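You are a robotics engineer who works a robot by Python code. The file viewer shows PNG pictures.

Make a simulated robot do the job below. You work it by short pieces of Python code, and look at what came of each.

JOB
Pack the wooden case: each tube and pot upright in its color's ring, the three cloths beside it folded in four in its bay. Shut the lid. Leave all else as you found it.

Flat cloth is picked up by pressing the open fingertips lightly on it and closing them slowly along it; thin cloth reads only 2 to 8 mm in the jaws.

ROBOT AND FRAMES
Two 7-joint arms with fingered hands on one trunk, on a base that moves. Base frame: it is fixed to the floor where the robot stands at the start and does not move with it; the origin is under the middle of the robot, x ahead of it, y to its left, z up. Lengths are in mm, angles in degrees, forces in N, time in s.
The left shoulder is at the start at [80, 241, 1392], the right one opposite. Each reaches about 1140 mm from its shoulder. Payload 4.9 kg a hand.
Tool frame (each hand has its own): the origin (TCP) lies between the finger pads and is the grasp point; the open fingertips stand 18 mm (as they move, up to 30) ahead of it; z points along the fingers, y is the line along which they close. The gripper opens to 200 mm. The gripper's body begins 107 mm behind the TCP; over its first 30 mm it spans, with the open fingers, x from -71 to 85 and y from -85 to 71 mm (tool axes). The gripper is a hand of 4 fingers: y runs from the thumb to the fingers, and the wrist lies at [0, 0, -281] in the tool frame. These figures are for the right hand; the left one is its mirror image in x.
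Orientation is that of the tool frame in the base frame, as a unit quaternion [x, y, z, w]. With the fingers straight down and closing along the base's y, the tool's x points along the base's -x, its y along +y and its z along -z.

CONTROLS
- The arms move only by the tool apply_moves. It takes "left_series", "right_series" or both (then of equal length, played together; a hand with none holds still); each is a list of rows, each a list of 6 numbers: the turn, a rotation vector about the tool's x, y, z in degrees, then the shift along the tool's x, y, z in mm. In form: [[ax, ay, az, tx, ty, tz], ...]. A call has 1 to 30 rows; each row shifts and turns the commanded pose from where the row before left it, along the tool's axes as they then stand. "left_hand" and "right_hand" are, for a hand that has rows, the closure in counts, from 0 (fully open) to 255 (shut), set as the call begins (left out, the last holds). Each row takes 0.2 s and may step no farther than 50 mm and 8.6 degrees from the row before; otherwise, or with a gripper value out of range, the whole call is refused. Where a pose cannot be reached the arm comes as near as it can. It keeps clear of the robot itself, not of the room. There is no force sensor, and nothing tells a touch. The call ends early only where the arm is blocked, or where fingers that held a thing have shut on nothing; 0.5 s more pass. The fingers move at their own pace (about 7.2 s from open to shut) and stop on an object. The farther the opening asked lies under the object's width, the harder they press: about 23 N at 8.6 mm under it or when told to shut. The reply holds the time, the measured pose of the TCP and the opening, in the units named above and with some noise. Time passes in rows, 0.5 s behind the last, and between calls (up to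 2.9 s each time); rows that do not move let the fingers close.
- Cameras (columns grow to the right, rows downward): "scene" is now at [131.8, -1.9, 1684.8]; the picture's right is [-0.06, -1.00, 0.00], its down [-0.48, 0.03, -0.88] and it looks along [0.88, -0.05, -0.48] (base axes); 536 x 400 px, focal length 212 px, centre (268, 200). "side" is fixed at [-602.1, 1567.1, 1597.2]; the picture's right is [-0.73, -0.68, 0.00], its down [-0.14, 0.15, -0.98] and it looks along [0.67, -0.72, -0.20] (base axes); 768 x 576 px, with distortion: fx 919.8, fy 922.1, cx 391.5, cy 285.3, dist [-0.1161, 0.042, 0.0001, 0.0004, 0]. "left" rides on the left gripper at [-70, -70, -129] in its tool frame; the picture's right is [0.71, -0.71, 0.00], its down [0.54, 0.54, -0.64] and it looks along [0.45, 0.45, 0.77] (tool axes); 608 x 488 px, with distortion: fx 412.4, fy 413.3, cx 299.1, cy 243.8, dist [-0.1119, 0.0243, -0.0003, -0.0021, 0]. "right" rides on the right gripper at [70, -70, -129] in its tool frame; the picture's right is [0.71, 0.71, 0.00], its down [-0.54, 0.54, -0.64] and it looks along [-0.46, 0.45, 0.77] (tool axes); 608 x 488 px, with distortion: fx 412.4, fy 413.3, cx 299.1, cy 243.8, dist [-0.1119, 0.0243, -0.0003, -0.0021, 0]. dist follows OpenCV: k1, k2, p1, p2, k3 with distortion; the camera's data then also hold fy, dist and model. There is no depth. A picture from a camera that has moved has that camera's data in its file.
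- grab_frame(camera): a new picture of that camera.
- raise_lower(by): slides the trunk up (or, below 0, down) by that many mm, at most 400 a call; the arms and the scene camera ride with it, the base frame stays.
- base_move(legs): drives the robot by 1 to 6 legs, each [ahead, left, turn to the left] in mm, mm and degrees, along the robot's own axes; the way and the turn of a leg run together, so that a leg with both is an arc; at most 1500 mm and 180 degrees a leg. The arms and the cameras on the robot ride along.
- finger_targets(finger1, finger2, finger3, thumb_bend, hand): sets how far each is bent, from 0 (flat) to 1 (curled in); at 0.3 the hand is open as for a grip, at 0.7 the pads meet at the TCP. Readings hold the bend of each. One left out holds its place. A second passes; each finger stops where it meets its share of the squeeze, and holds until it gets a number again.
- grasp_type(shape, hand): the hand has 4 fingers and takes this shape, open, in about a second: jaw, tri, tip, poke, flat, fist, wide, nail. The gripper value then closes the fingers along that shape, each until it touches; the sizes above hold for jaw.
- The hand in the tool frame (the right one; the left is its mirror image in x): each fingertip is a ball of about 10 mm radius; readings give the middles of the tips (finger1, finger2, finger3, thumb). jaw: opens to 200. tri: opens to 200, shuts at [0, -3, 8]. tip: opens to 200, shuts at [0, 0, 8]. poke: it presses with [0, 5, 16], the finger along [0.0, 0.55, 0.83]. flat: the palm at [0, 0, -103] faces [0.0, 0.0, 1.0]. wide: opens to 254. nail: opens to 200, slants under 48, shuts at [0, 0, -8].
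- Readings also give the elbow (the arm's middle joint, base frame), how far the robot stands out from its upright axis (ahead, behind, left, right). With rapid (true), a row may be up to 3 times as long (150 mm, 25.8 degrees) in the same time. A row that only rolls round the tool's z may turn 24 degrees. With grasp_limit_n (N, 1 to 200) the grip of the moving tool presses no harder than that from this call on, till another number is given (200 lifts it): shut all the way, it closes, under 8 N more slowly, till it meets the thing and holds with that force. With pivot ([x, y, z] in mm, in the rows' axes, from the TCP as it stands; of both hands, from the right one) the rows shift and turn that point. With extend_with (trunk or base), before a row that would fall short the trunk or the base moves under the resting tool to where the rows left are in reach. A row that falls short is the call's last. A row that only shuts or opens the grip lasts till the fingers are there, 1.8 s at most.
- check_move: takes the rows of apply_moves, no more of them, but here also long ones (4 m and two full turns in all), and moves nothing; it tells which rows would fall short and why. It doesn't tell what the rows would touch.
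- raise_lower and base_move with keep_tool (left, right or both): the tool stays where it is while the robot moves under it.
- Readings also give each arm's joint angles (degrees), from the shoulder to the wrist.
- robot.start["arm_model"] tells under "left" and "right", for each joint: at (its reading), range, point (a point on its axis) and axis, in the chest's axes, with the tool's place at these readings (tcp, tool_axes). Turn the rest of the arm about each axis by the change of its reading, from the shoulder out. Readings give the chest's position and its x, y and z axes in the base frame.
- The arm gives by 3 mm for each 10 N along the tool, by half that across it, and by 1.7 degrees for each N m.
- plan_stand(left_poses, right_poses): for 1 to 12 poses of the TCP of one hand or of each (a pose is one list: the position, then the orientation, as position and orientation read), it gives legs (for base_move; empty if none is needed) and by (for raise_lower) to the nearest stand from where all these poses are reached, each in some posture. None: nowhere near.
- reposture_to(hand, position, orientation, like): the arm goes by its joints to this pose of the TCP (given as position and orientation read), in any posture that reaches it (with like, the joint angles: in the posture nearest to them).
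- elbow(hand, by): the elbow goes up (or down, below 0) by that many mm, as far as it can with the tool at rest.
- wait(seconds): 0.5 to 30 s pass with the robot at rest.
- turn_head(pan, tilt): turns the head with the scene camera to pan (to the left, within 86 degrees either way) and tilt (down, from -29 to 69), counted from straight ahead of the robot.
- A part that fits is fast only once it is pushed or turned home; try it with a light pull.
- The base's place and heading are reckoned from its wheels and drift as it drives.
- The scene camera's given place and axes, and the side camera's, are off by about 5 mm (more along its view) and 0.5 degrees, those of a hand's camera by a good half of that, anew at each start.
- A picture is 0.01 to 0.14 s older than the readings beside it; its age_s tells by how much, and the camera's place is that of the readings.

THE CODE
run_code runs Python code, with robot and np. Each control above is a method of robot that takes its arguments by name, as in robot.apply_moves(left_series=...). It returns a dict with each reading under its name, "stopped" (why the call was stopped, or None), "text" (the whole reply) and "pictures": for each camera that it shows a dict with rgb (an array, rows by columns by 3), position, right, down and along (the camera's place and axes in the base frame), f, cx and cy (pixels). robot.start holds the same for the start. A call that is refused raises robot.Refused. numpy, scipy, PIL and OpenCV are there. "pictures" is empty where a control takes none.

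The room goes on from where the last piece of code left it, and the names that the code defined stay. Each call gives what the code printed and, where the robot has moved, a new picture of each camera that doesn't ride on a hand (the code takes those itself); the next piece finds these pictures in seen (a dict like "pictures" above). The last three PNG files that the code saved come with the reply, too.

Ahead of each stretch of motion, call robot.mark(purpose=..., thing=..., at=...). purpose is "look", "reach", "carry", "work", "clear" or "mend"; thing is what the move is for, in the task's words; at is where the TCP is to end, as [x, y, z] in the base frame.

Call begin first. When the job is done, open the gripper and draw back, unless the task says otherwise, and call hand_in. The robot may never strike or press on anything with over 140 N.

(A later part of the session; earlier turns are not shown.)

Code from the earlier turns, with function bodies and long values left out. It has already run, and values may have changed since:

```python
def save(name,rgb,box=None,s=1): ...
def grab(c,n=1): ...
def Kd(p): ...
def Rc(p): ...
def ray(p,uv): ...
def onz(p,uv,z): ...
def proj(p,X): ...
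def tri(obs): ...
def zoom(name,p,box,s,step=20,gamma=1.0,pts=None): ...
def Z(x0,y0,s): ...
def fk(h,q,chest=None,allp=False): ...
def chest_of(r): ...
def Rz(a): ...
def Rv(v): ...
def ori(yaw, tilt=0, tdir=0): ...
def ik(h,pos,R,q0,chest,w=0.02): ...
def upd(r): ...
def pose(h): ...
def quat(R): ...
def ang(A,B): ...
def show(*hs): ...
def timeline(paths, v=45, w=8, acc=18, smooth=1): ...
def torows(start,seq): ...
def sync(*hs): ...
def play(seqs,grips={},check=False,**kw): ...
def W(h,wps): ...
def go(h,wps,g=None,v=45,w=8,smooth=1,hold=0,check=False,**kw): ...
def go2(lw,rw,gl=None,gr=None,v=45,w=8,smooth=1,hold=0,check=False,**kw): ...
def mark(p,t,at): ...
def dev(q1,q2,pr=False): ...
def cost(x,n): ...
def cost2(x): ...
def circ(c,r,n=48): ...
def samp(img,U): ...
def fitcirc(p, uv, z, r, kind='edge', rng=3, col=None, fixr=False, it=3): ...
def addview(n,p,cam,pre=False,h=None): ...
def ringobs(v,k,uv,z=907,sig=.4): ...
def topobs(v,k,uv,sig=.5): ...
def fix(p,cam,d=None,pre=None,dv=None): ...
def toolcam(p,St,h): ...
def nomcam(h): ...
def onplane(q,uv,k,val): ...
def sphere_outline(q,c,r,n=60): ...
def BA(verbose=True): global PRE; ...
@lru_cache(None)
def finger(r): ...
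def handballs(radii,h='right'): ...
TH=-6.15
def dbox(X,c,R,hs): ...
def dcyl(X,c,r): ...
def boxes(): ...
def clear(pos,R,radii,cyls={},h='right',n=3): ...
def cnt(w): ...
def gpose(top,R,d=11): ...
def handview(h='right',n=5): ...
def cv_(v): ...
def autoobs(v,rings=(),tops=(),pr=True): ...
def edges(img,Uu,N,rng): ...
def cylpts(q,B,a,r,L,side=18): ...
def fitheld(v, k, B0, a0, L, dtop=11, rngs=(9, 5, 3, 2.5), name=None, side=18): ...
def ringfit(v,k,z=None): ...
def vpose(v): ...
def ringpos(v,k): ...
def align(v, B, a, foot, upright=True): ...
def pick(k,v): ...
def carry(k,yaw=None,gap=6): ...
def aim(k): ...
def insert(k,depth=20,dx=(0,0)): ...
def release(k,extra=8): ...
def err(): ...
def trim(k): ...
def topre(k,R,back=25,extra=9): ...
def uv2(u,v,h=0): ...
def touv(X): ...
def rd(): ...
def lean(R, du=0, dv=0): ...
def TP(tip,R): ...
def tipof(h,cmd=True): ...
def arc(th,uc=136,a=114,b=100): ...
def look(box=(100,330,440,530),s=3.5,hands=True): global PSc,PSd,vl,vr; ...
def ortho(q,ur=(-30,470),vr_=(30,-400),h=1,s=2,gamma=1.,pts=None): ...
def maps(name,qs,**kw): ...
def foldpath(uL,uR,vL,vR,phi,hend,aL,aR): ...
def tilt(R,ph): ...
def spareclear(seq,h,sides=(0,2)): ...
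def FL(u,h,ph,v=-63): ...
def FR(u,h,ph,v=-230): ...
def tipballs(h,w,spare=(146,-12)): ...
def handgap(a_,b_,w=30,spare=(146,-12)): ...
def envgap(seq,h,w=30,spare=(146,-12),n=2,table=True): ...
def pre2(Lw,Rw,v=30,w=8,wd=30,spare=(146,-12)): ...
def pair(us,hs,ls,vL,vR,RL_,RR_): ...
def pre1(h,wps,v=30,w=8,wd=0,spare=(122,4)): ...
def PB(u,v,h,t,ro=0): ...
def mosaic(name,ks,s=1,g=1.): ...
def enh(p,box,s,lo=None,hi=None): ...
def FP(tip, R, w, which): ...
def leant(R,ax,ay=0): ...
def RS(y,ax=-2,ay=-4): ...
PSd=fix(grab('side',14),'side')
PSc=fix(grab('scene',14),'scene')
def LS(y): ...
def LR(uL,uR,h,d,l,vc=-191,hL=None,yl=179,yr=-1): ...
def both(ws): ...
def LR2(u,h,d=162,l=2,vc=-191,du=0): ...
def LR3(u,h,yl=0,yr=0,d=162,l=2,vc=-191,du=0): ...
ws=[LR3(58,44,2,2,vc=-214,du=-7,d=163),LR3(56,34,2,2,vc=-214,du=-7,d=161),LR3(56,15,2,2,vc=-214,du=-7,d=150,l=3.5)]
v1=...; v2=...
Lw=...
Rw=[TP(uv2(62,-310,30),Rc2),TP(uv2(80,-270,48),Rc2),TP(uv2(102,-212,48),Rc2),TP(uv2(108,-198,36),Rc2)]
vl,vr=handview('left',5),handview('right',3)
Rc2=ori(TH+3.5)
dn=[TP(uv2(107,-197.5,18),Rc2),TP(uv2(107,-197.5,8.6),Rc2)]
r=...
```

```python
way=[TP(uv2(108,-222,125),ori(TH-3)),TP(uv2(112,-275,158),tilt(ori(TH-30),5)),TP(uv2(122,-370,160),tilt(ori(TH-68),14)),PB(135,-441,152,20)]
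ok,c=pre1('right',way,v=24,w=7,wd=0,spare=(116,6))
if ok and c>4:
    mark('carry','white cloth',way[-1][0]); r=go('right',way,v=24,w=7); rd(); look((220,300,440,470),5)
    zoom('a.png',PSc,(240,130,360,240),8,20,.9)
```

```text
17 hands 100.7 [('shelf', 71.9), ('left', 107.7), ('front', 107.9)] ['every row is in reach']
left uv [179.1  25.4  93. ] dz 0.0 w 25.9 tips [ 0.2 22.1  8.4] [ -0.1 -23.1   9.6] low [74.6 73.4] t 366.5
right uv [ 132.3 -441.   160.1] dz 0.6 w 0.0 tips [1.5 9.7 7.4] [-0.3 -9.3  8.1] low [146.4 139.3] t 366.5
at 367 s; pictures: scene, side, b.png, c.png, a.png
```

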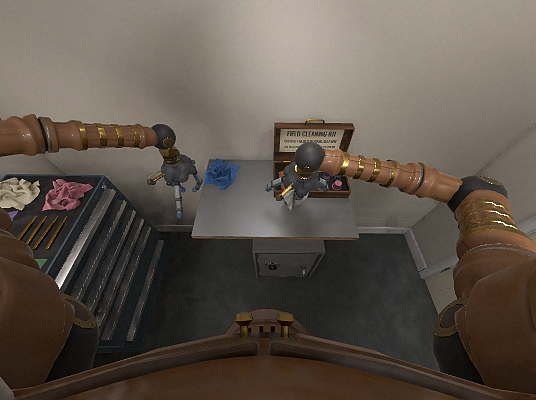

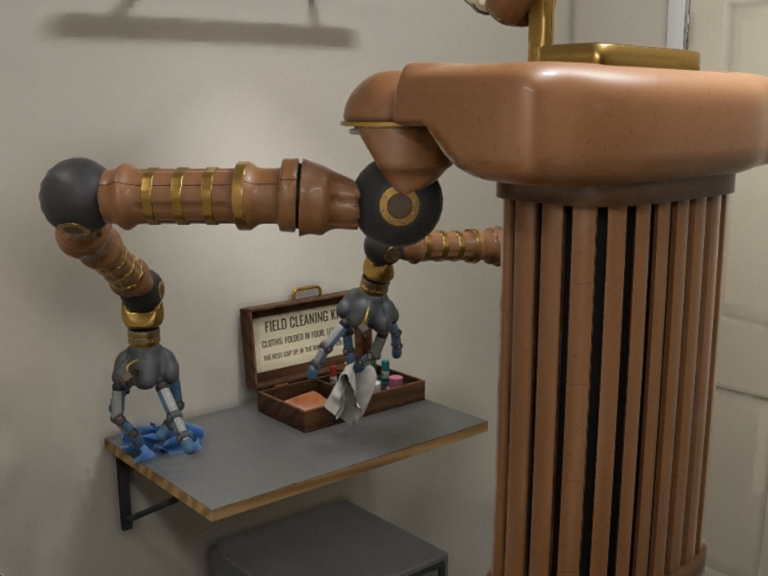

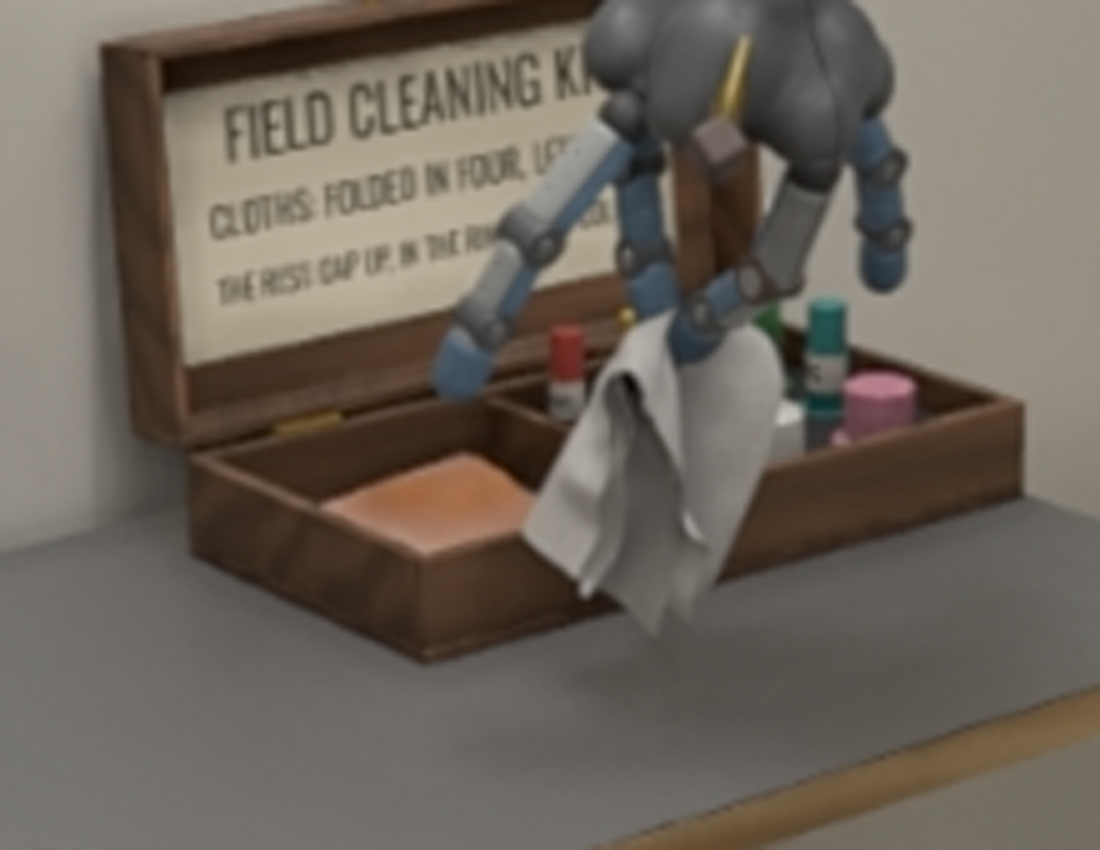

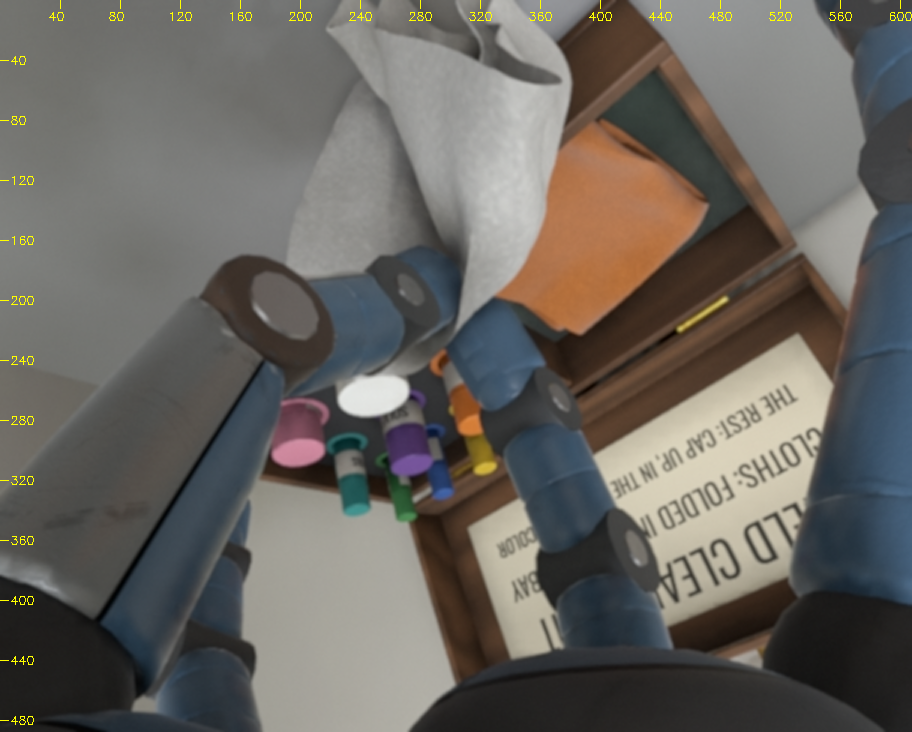

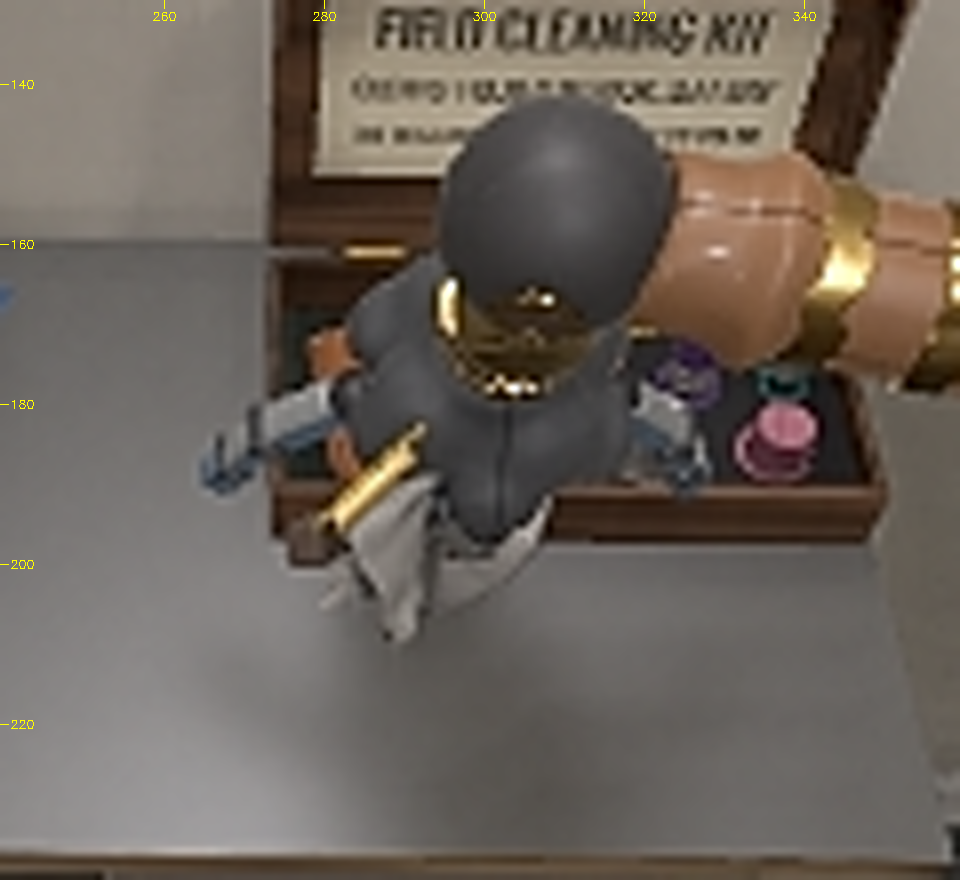

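```python
look((300,340,400,440),10,hands=False); vr=handview('right',4); vl=handview('left',4)
b=(160,0,420,260); zoom('c.png',enh(cv_(vr),b,1),b,4,20,1.2)
b=(0,250,250,460); zoom('a.png',enh(cv_(vl),b,1),b,4,20,1.0)
```

```text
at 367 s; pictures: b.png, c.png, a.png
```

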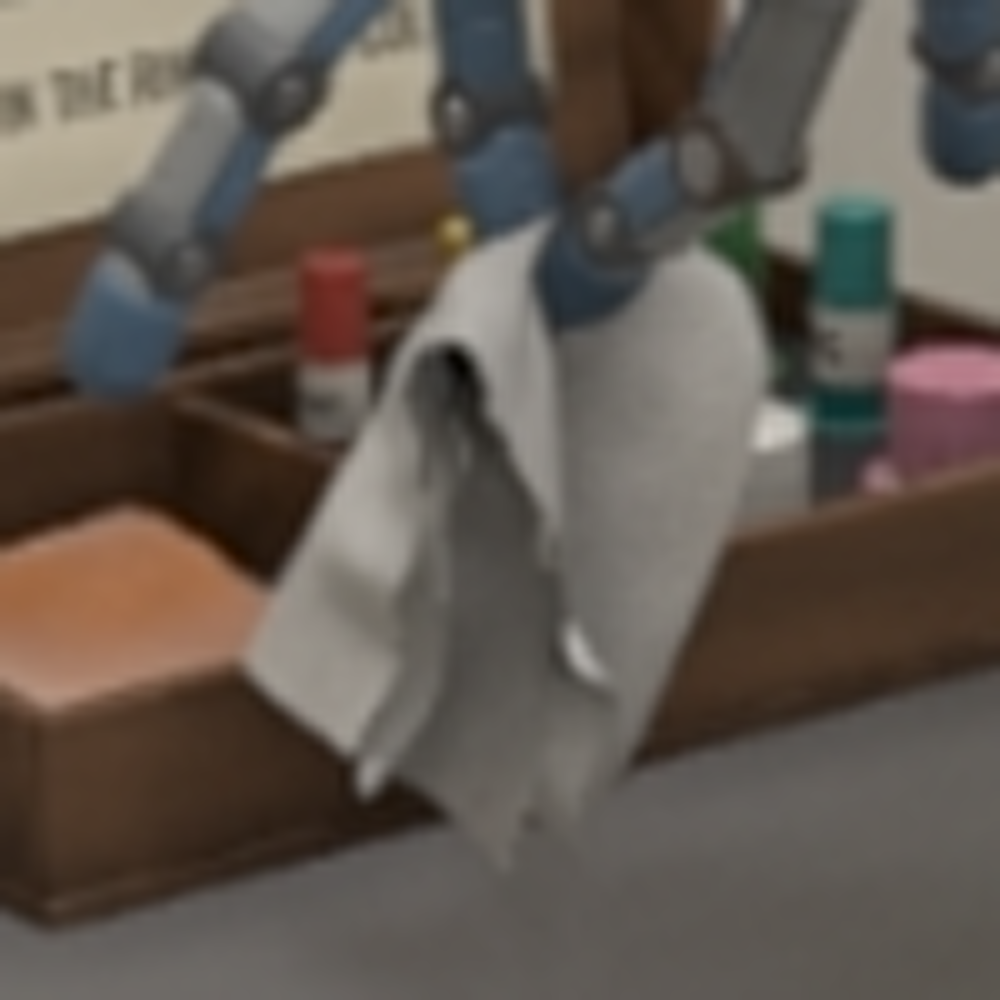

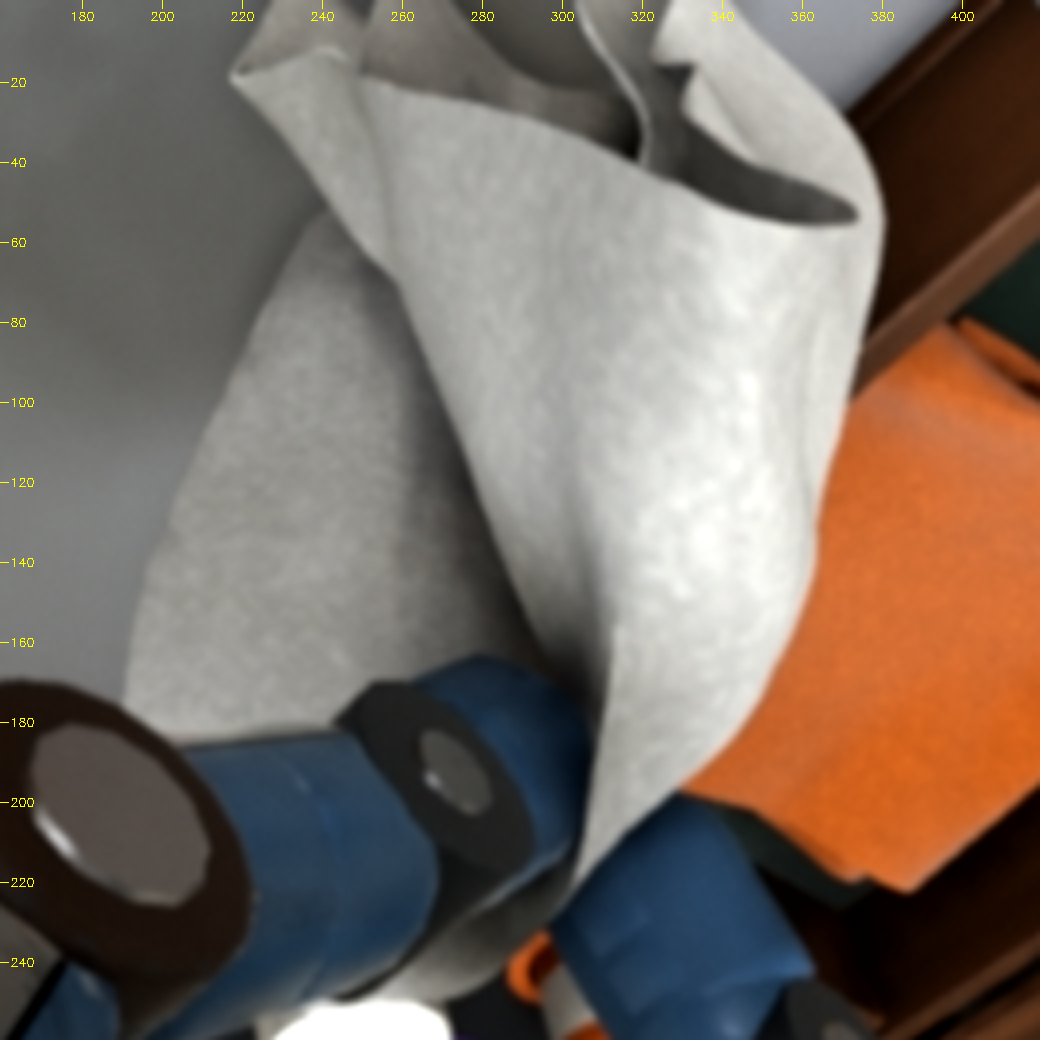

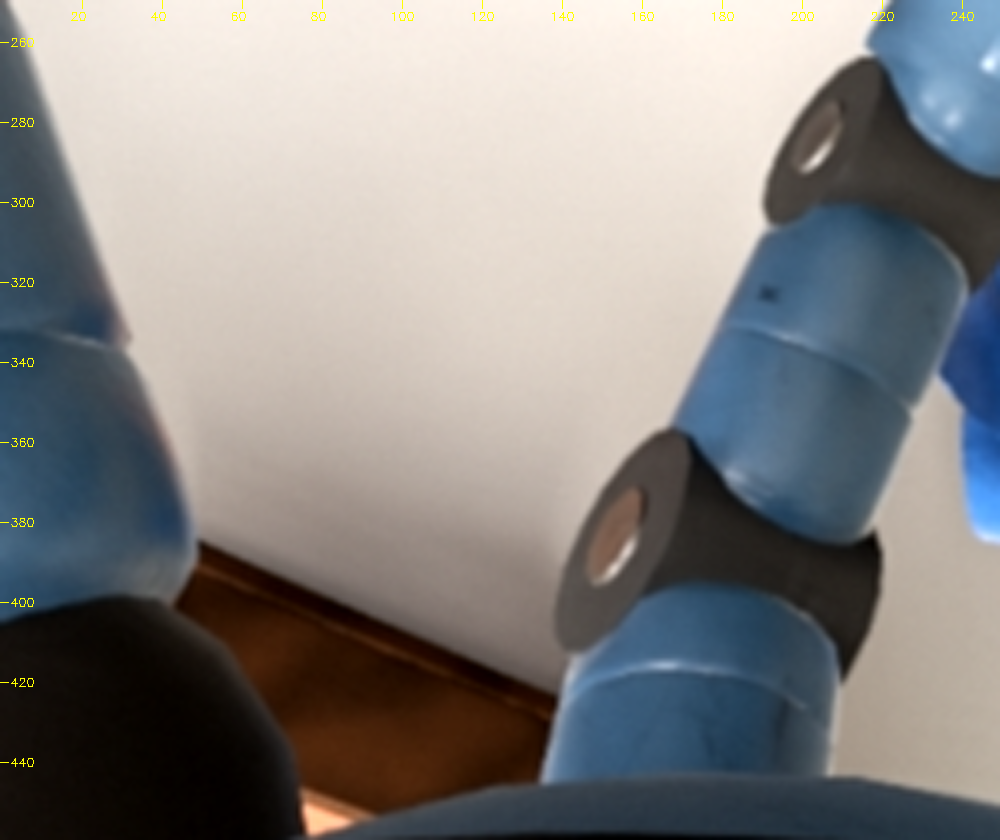

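```python
way=[TP(uv2(125,-375,158),tilt(ori(TH-66),12)),TP(uv2(125,-280,160),tilt(ori(TH-26),3)),TP(uv2(135,-205,158),ori(TH))]
ok,c=pre1('right',way,v=24,w=7,wd=0,spare=(116,6))
if ok and c>4:
    mark('mend','white cloth',way[-1][0]); r=go('right',way,v=24,w=7); rd()
look((200,340,330,490),6,hands=False); vr=handview('right',2); vl=handview('left',2); mosaic('a.png',[vl,vr],1,1.3)
b=(205,165,275,235); zoom('c.png',enh(PSc,b,1),b,12,10,1.)
```

```text
15 hands 99.7 [('left', 108.3), ('front', 109.1), ('div', 113.2)] ['every row is in reach']
left uv [179.3  25.4  93. ] dz 0.0 w 25.9 tips [ 0.2 22.1  8.4] [ -0.1 -23.1   9.6] low [74.6 73.4] t 370.9
right uv [ 135.3 -204.5  165.7] dz -0.3 w 0.0 tips [ 0.2 10.7  8.1] [-0.3 -9.3  8.1] low [147.6 147.6] t 370.9
at 372 s; pictures: scene, side, b.png, a.png, c.png
```

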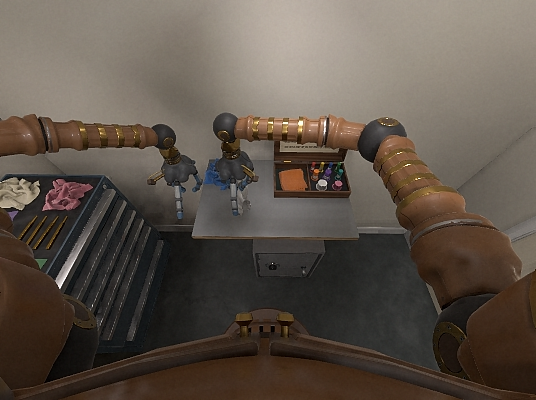

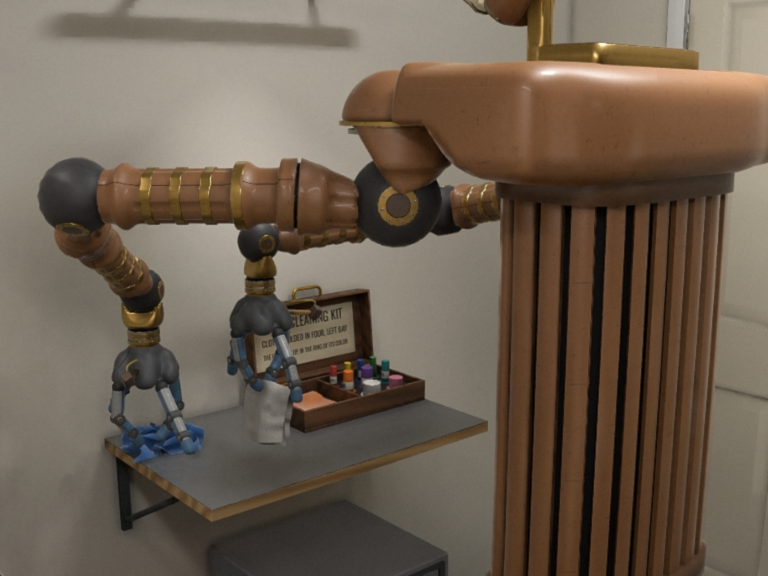

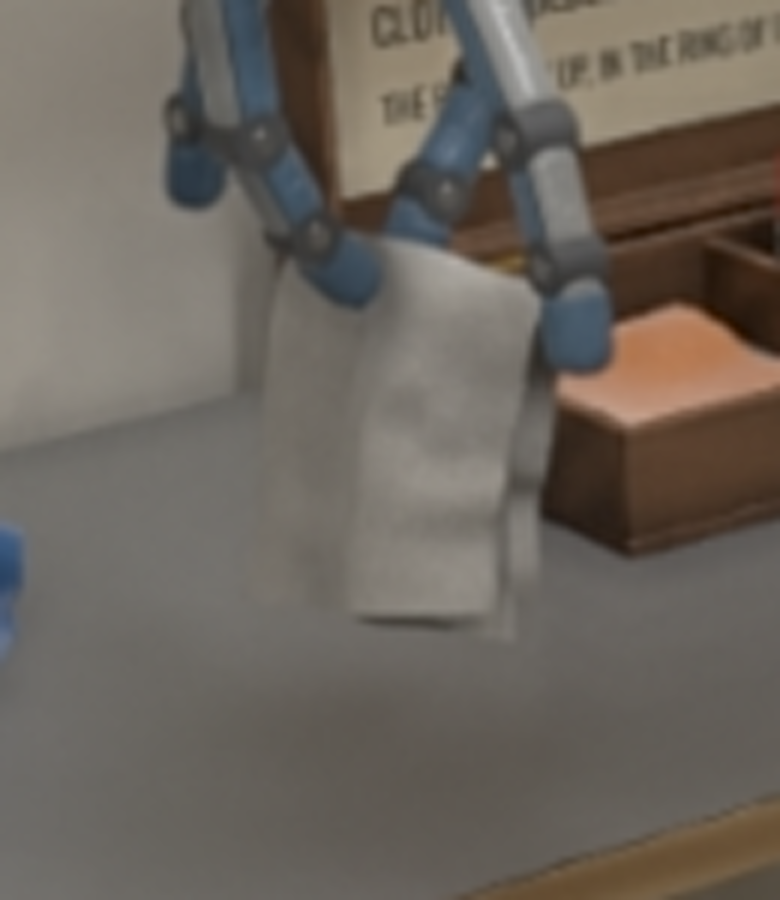

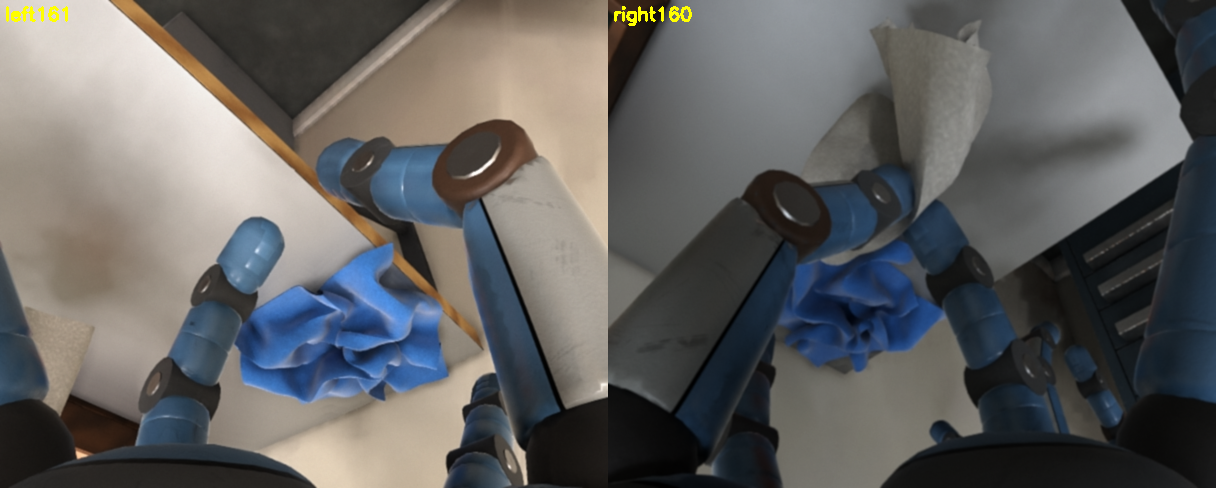

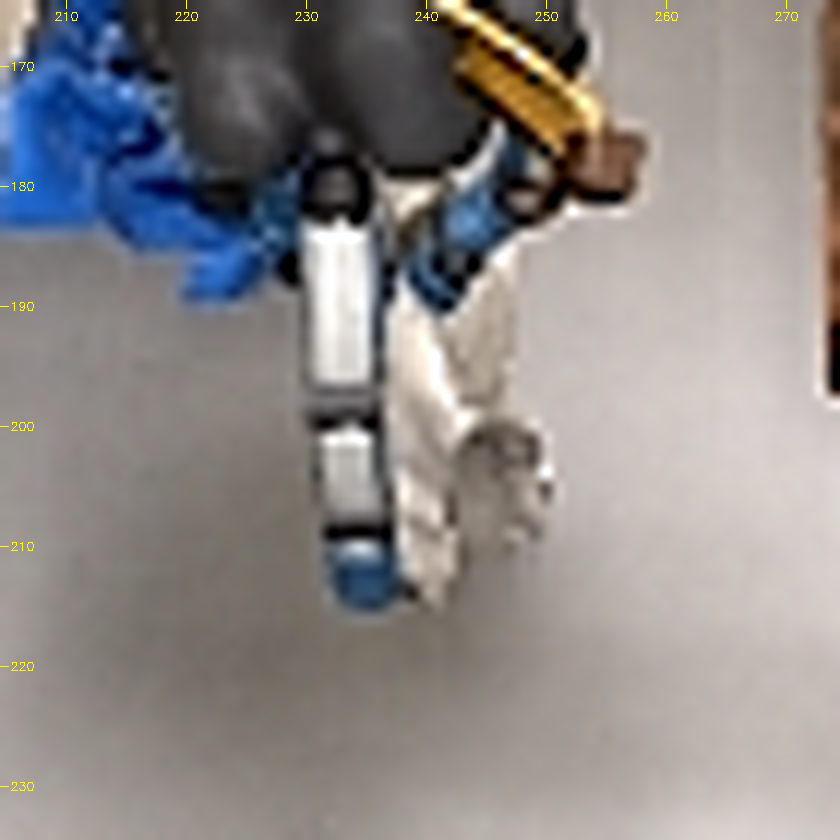

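```python
PSd=fix(grab('side',16),'side'); PSc=fix(grab('scene',16),'scene'); vr=handview('right',6); vl=handview('left',4)
b=(235,370,305,455); zoom('b.png',enh(PSd,b,1),b,11,10,1.2)
b=(230,0,410,230); zoom('a.png',enh(cv_(vr),b,1),b,4.5,20,1.0)
b=(228,180,260,220); zoom('c.png',enh(PSc,b,1),b,22,10,1.2)
```

```text
at 372 s; pictures: b.png, a.png, c.png
```

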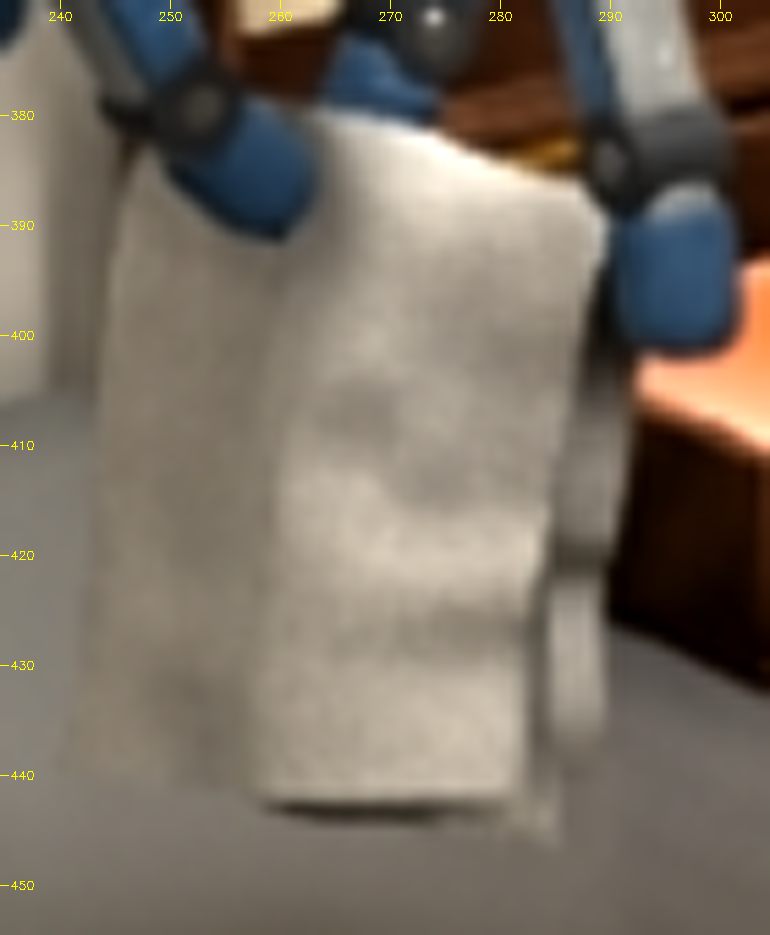

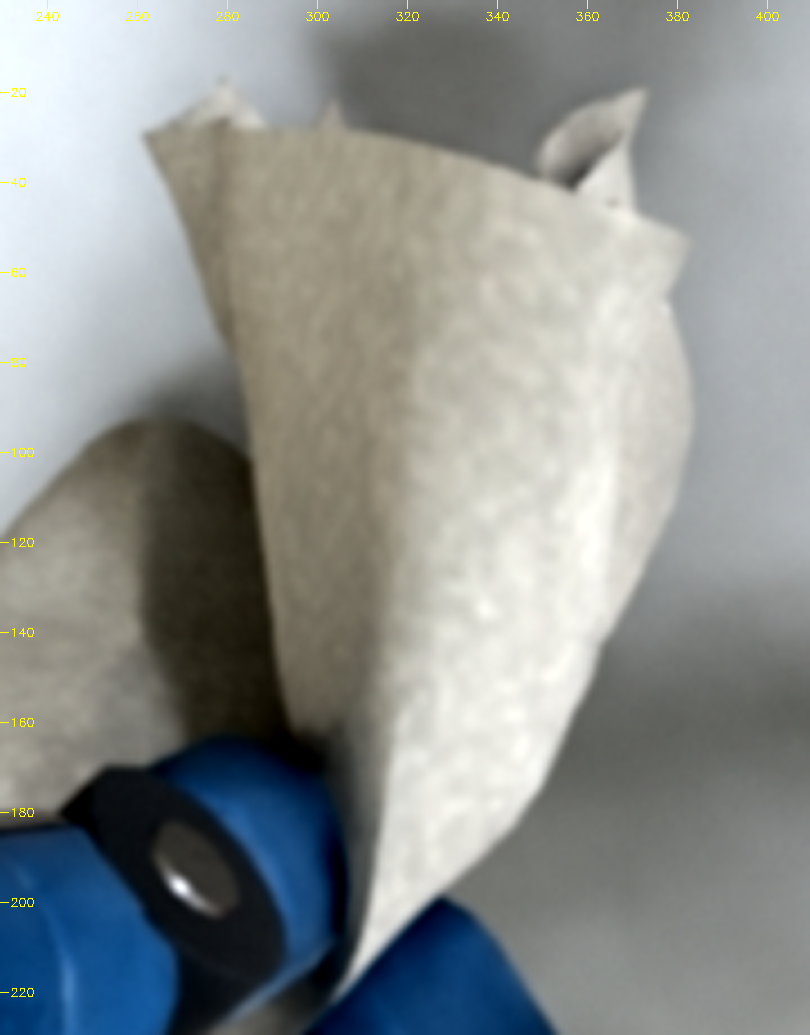

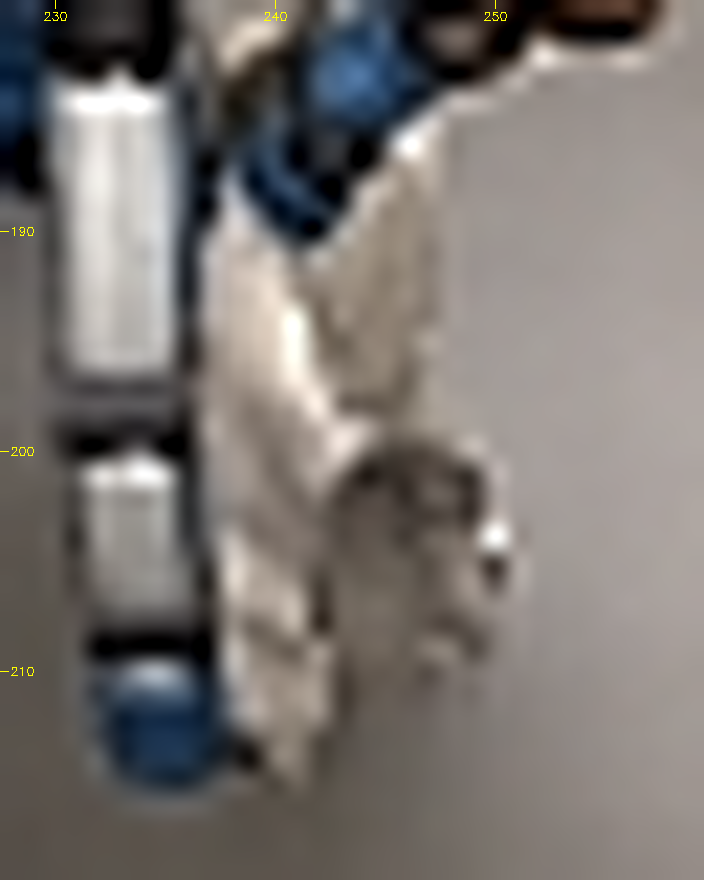

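```python
way=[TP(uv2(122,-280,160),tilt(ori(TH-26),2)),TP(uv2(120,-375,158),tilt(ori(TH-66),7)),PB(132,-438,150,11),PB(165,-438,126,12),PB(203,-438,88,12),PB(250,-438,76,11,8),PB(298,-438,77,9,11)]
vv=[24,24,20,16,16,16,16]
ok,c=pre1('right',way,v=vv,w=7,wd=0,spare=(116,6))
if ok and c>4:
    mark('carry','white cloth',way[-1][0]); r=go('right',way,v=vv,w=7); rd(); look((220,300,440,470),5)
    zoom('a.png',PSc,(240,130,360,240),8,20,.9)
```

```text
26 hands 109.5 [('orange', 9.1), ('left', 19.3), ('front', 21.7)] ['every row is in reach']
left uv [179.2  25.6  93. ] dz 0.0 w 25.9 tips [ 0.2 22.1  8.4] [ -0.1 -23.1   9.6] low [74.6 73.4] t 377.4
right uv [ 296.2 -436.5   85. ] dz 0.2 w 0.0 tips [ 1.1 10.7  8.2] [-0.3 -9.3  8.1] low [68.5 65.8] t 377.4
at 378 s; pictures: scene, side, b.png, c.png, a.png
```

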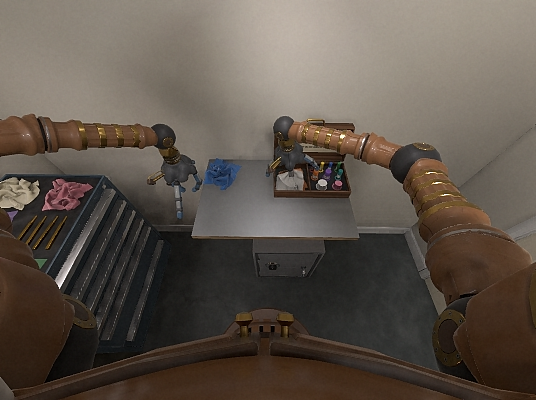

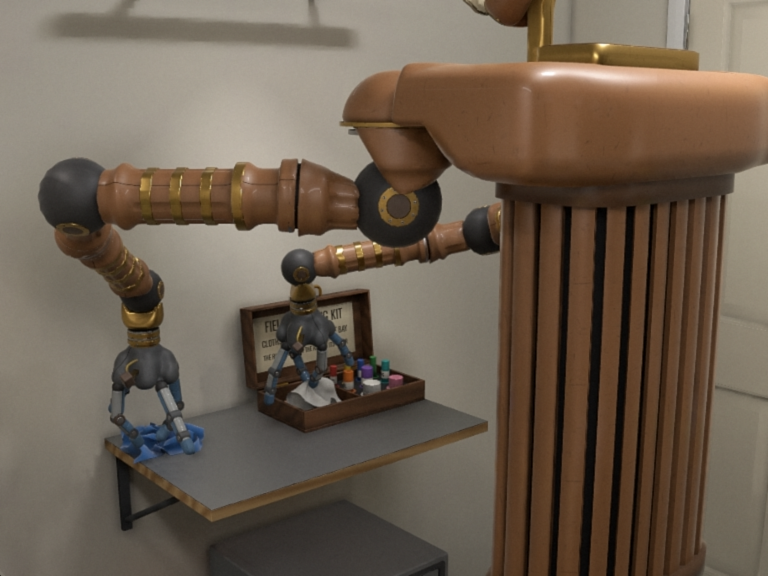

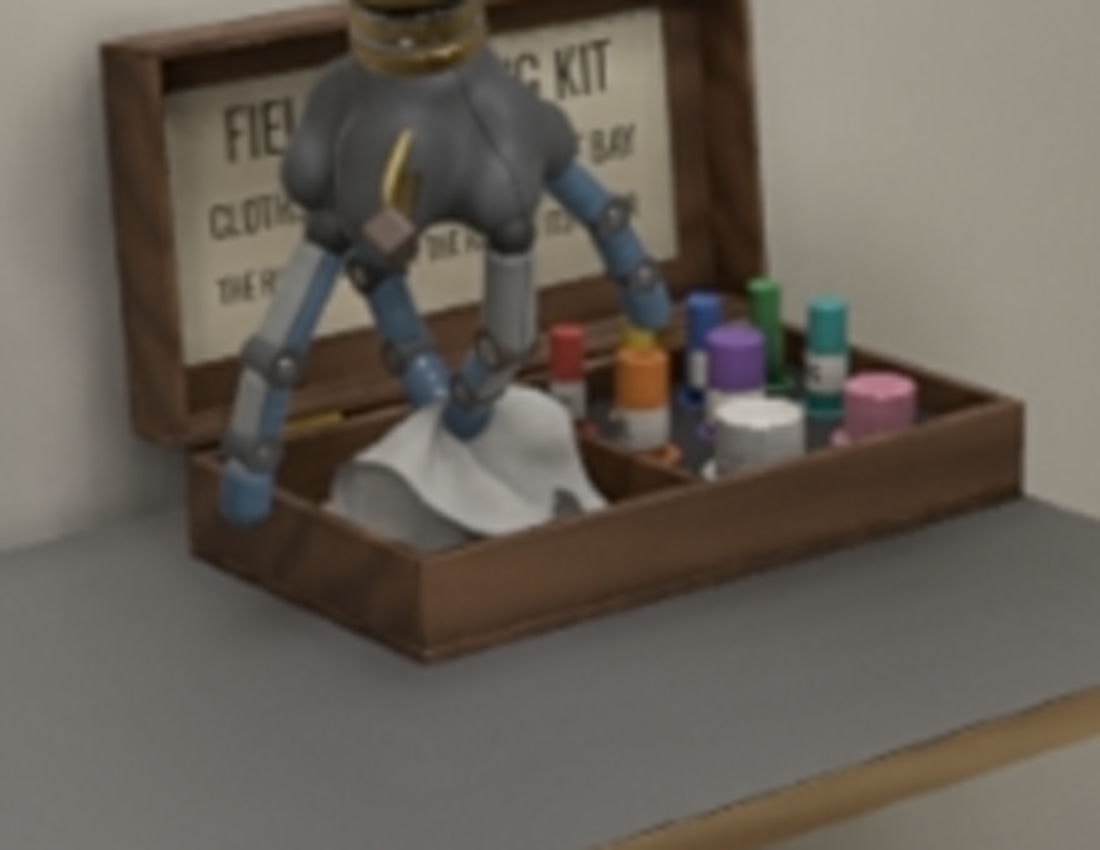

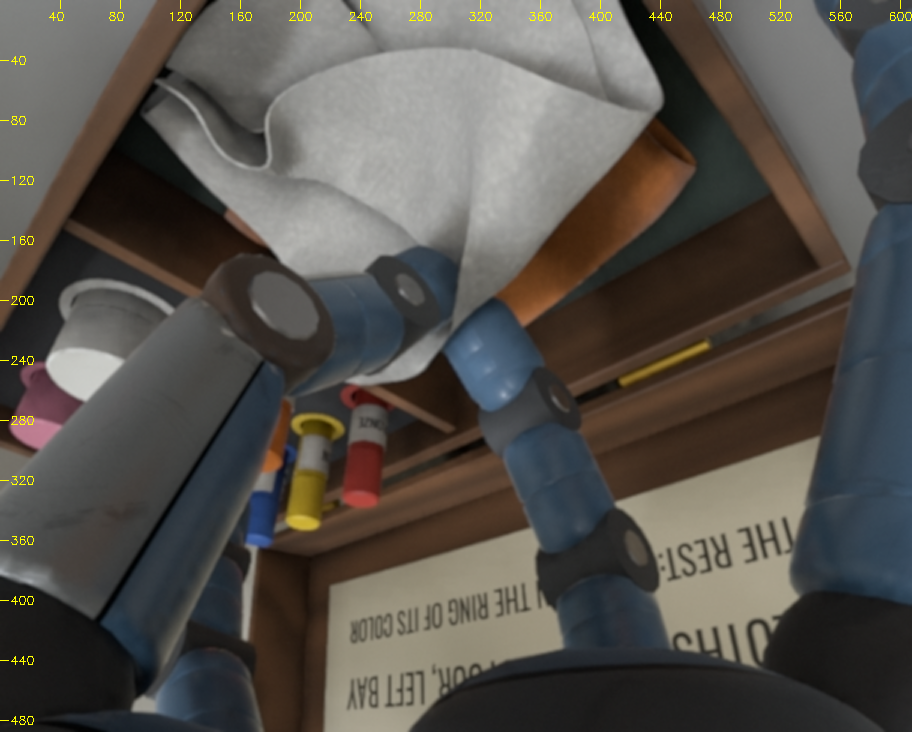

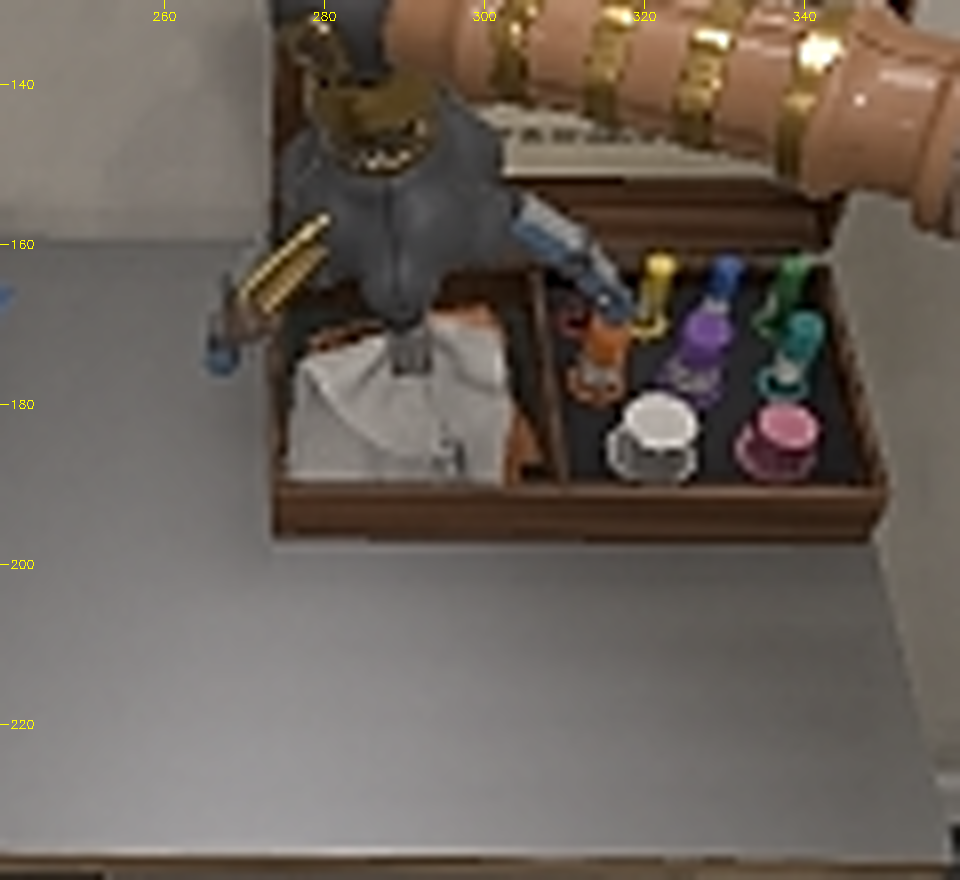

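```python
def PB(u,v,h,t,ro=0,yw=0): return TP(uv2(u,v,h),lean(tilt(ori(TH-90+yw),t),0,ro))
for wp in [(308,-441,72,4,14,-10),(315,-443,68,0,15,-20),(318,-445,64,0,16,-25),(318,-445,60,-5,16,-25),(318,-445,58,0,18,-30),(325,-445,62,0,16,-25)]:
    print(wp,envgap([PB(*wp)],'right',0,(116,6),3),envgap([PB(*wp)],'right',28,(146,-12),3))
vr=handview('right',6); P=cv_(vr); PSd=fix(grab('side',10),'side')
b=(80,0,480,240); zoom('a.png',enh(P,b,1),b,3,20,1.6)
X,e=tri([(P,(438,71)),(PSd,(220+352/5,300+465/5))]); print('spine L',touv(X),e)
X,e=tri([(P,(168,111)),(PSd,(220+565/5,300+490/5))]); print('pleat',touv(X),e)
```

```text
(308, -441, 72, 4, 14, -10) [('orange', 10.1), ('left', 12.1), ('white', 36.5)] [('orange', 37.5), ('left', 43.7), ('purple', 44.5)]
(315, -443, 68, 0, 15, -20) [('left', 3.3), ('orange', 16.2), ('back', 21.3)] [('left', 33.5), ('lidtop', 34.9), ('lidL', 36.1)]
(318, -445, 64, 0, 16, -25) [('left', -2.9), ('back', 7.5), ('lidbot', 19.3)] [('left', 25.7), ('back', 26.8), ('lidL', 27.7)]
(318, -445, 60, -5, 16, -25) [('left', -5.5), ('back', 6.9), ('shelf', 18.3)] [('left', 21.4), ('back', 22.0), ('lidL', 23.1)]
(318, -445, 58, 0, 18, -30) [('left', -8.8), ('back', -3.0), ('lidbot', 11.7)] [('lidL', 17.7), ('lidbot', 17.8), ('left', 17.8)]
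(325, -445, 62, 0, 16, -25) [('left', -2.9), ('back', 2.0), ('orange', 13.1)] [('lidL', 22.7), ('lidbot', 24.6), ('left', 24.9)]
spine L [ 286.4 -369.7   67.4] [2.8, 2.8]
pleat [ 243.6 -460.8   46.2] [0.1, 0.1]
at 378 s; pictures: a.png
```

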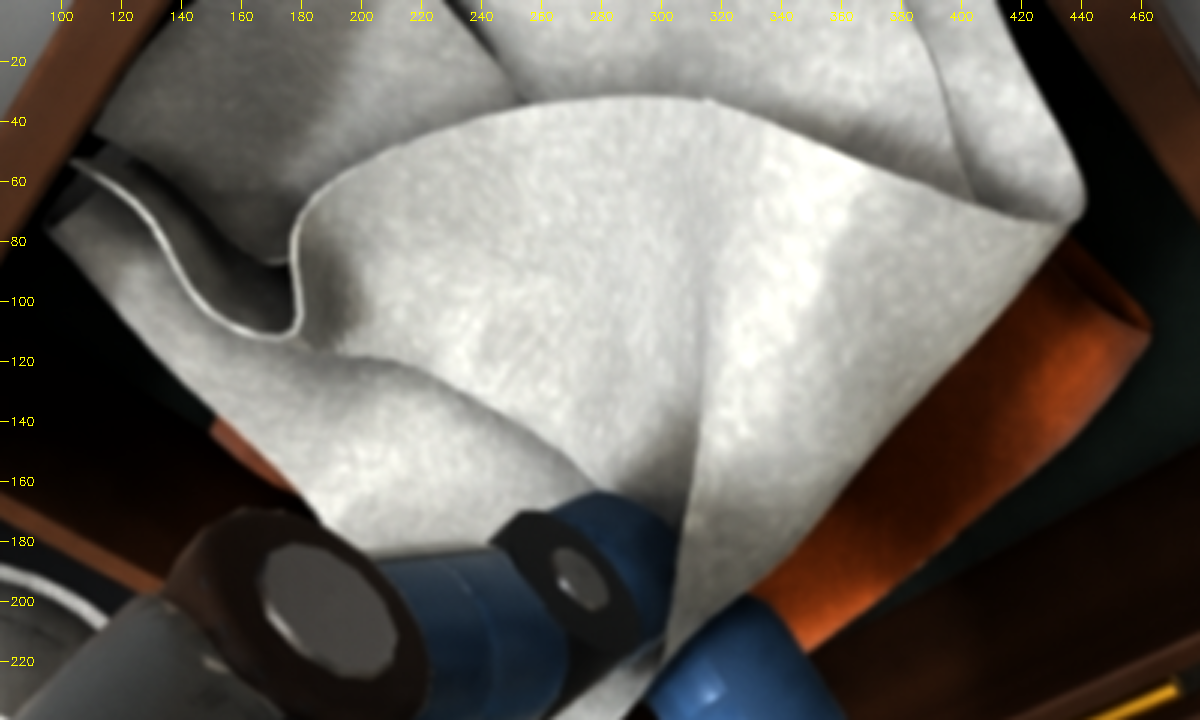

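```python
way=[PB(280,-438,125,6,5),PB(235,-438,172,-4,0),PB(175,-438,190,-20,0),PB(115,-438,180,-36,0)]
ok,c=pre1('right',way,v=20,w=6,wd=0,spare=(116,6))
if ok and c>4:
    mark('mend','white cloth',way[-1][0]); r=go('right',way,v=20,w=6); rd(); look((260,310,420,450),7)
    zoom('a.png',PSc,(260,140,340,230),10,20,.9)
```

```text
13 hands 265.0 [('orange', 16.3), ('left', 24.4), ('white', 45.7)] ['every row is in reach']
left uv [179.2  25.6  92.7] dz -0.3 w 25.9 tips [ 0.2 22.1  8.4] [ -0.1 -23.1   9.6] low [74.3 73.1] t 380.9
right uv [ 119.8 -436.9  186.9] dz 0.4 w 0.0 tips [ 1.1 10.7  8.2] [-0.3 -9.3  8.1] low [164.  175.9] t 380.9
at 382 s; pictures: scene, side, b.png, c.png, a.png
```

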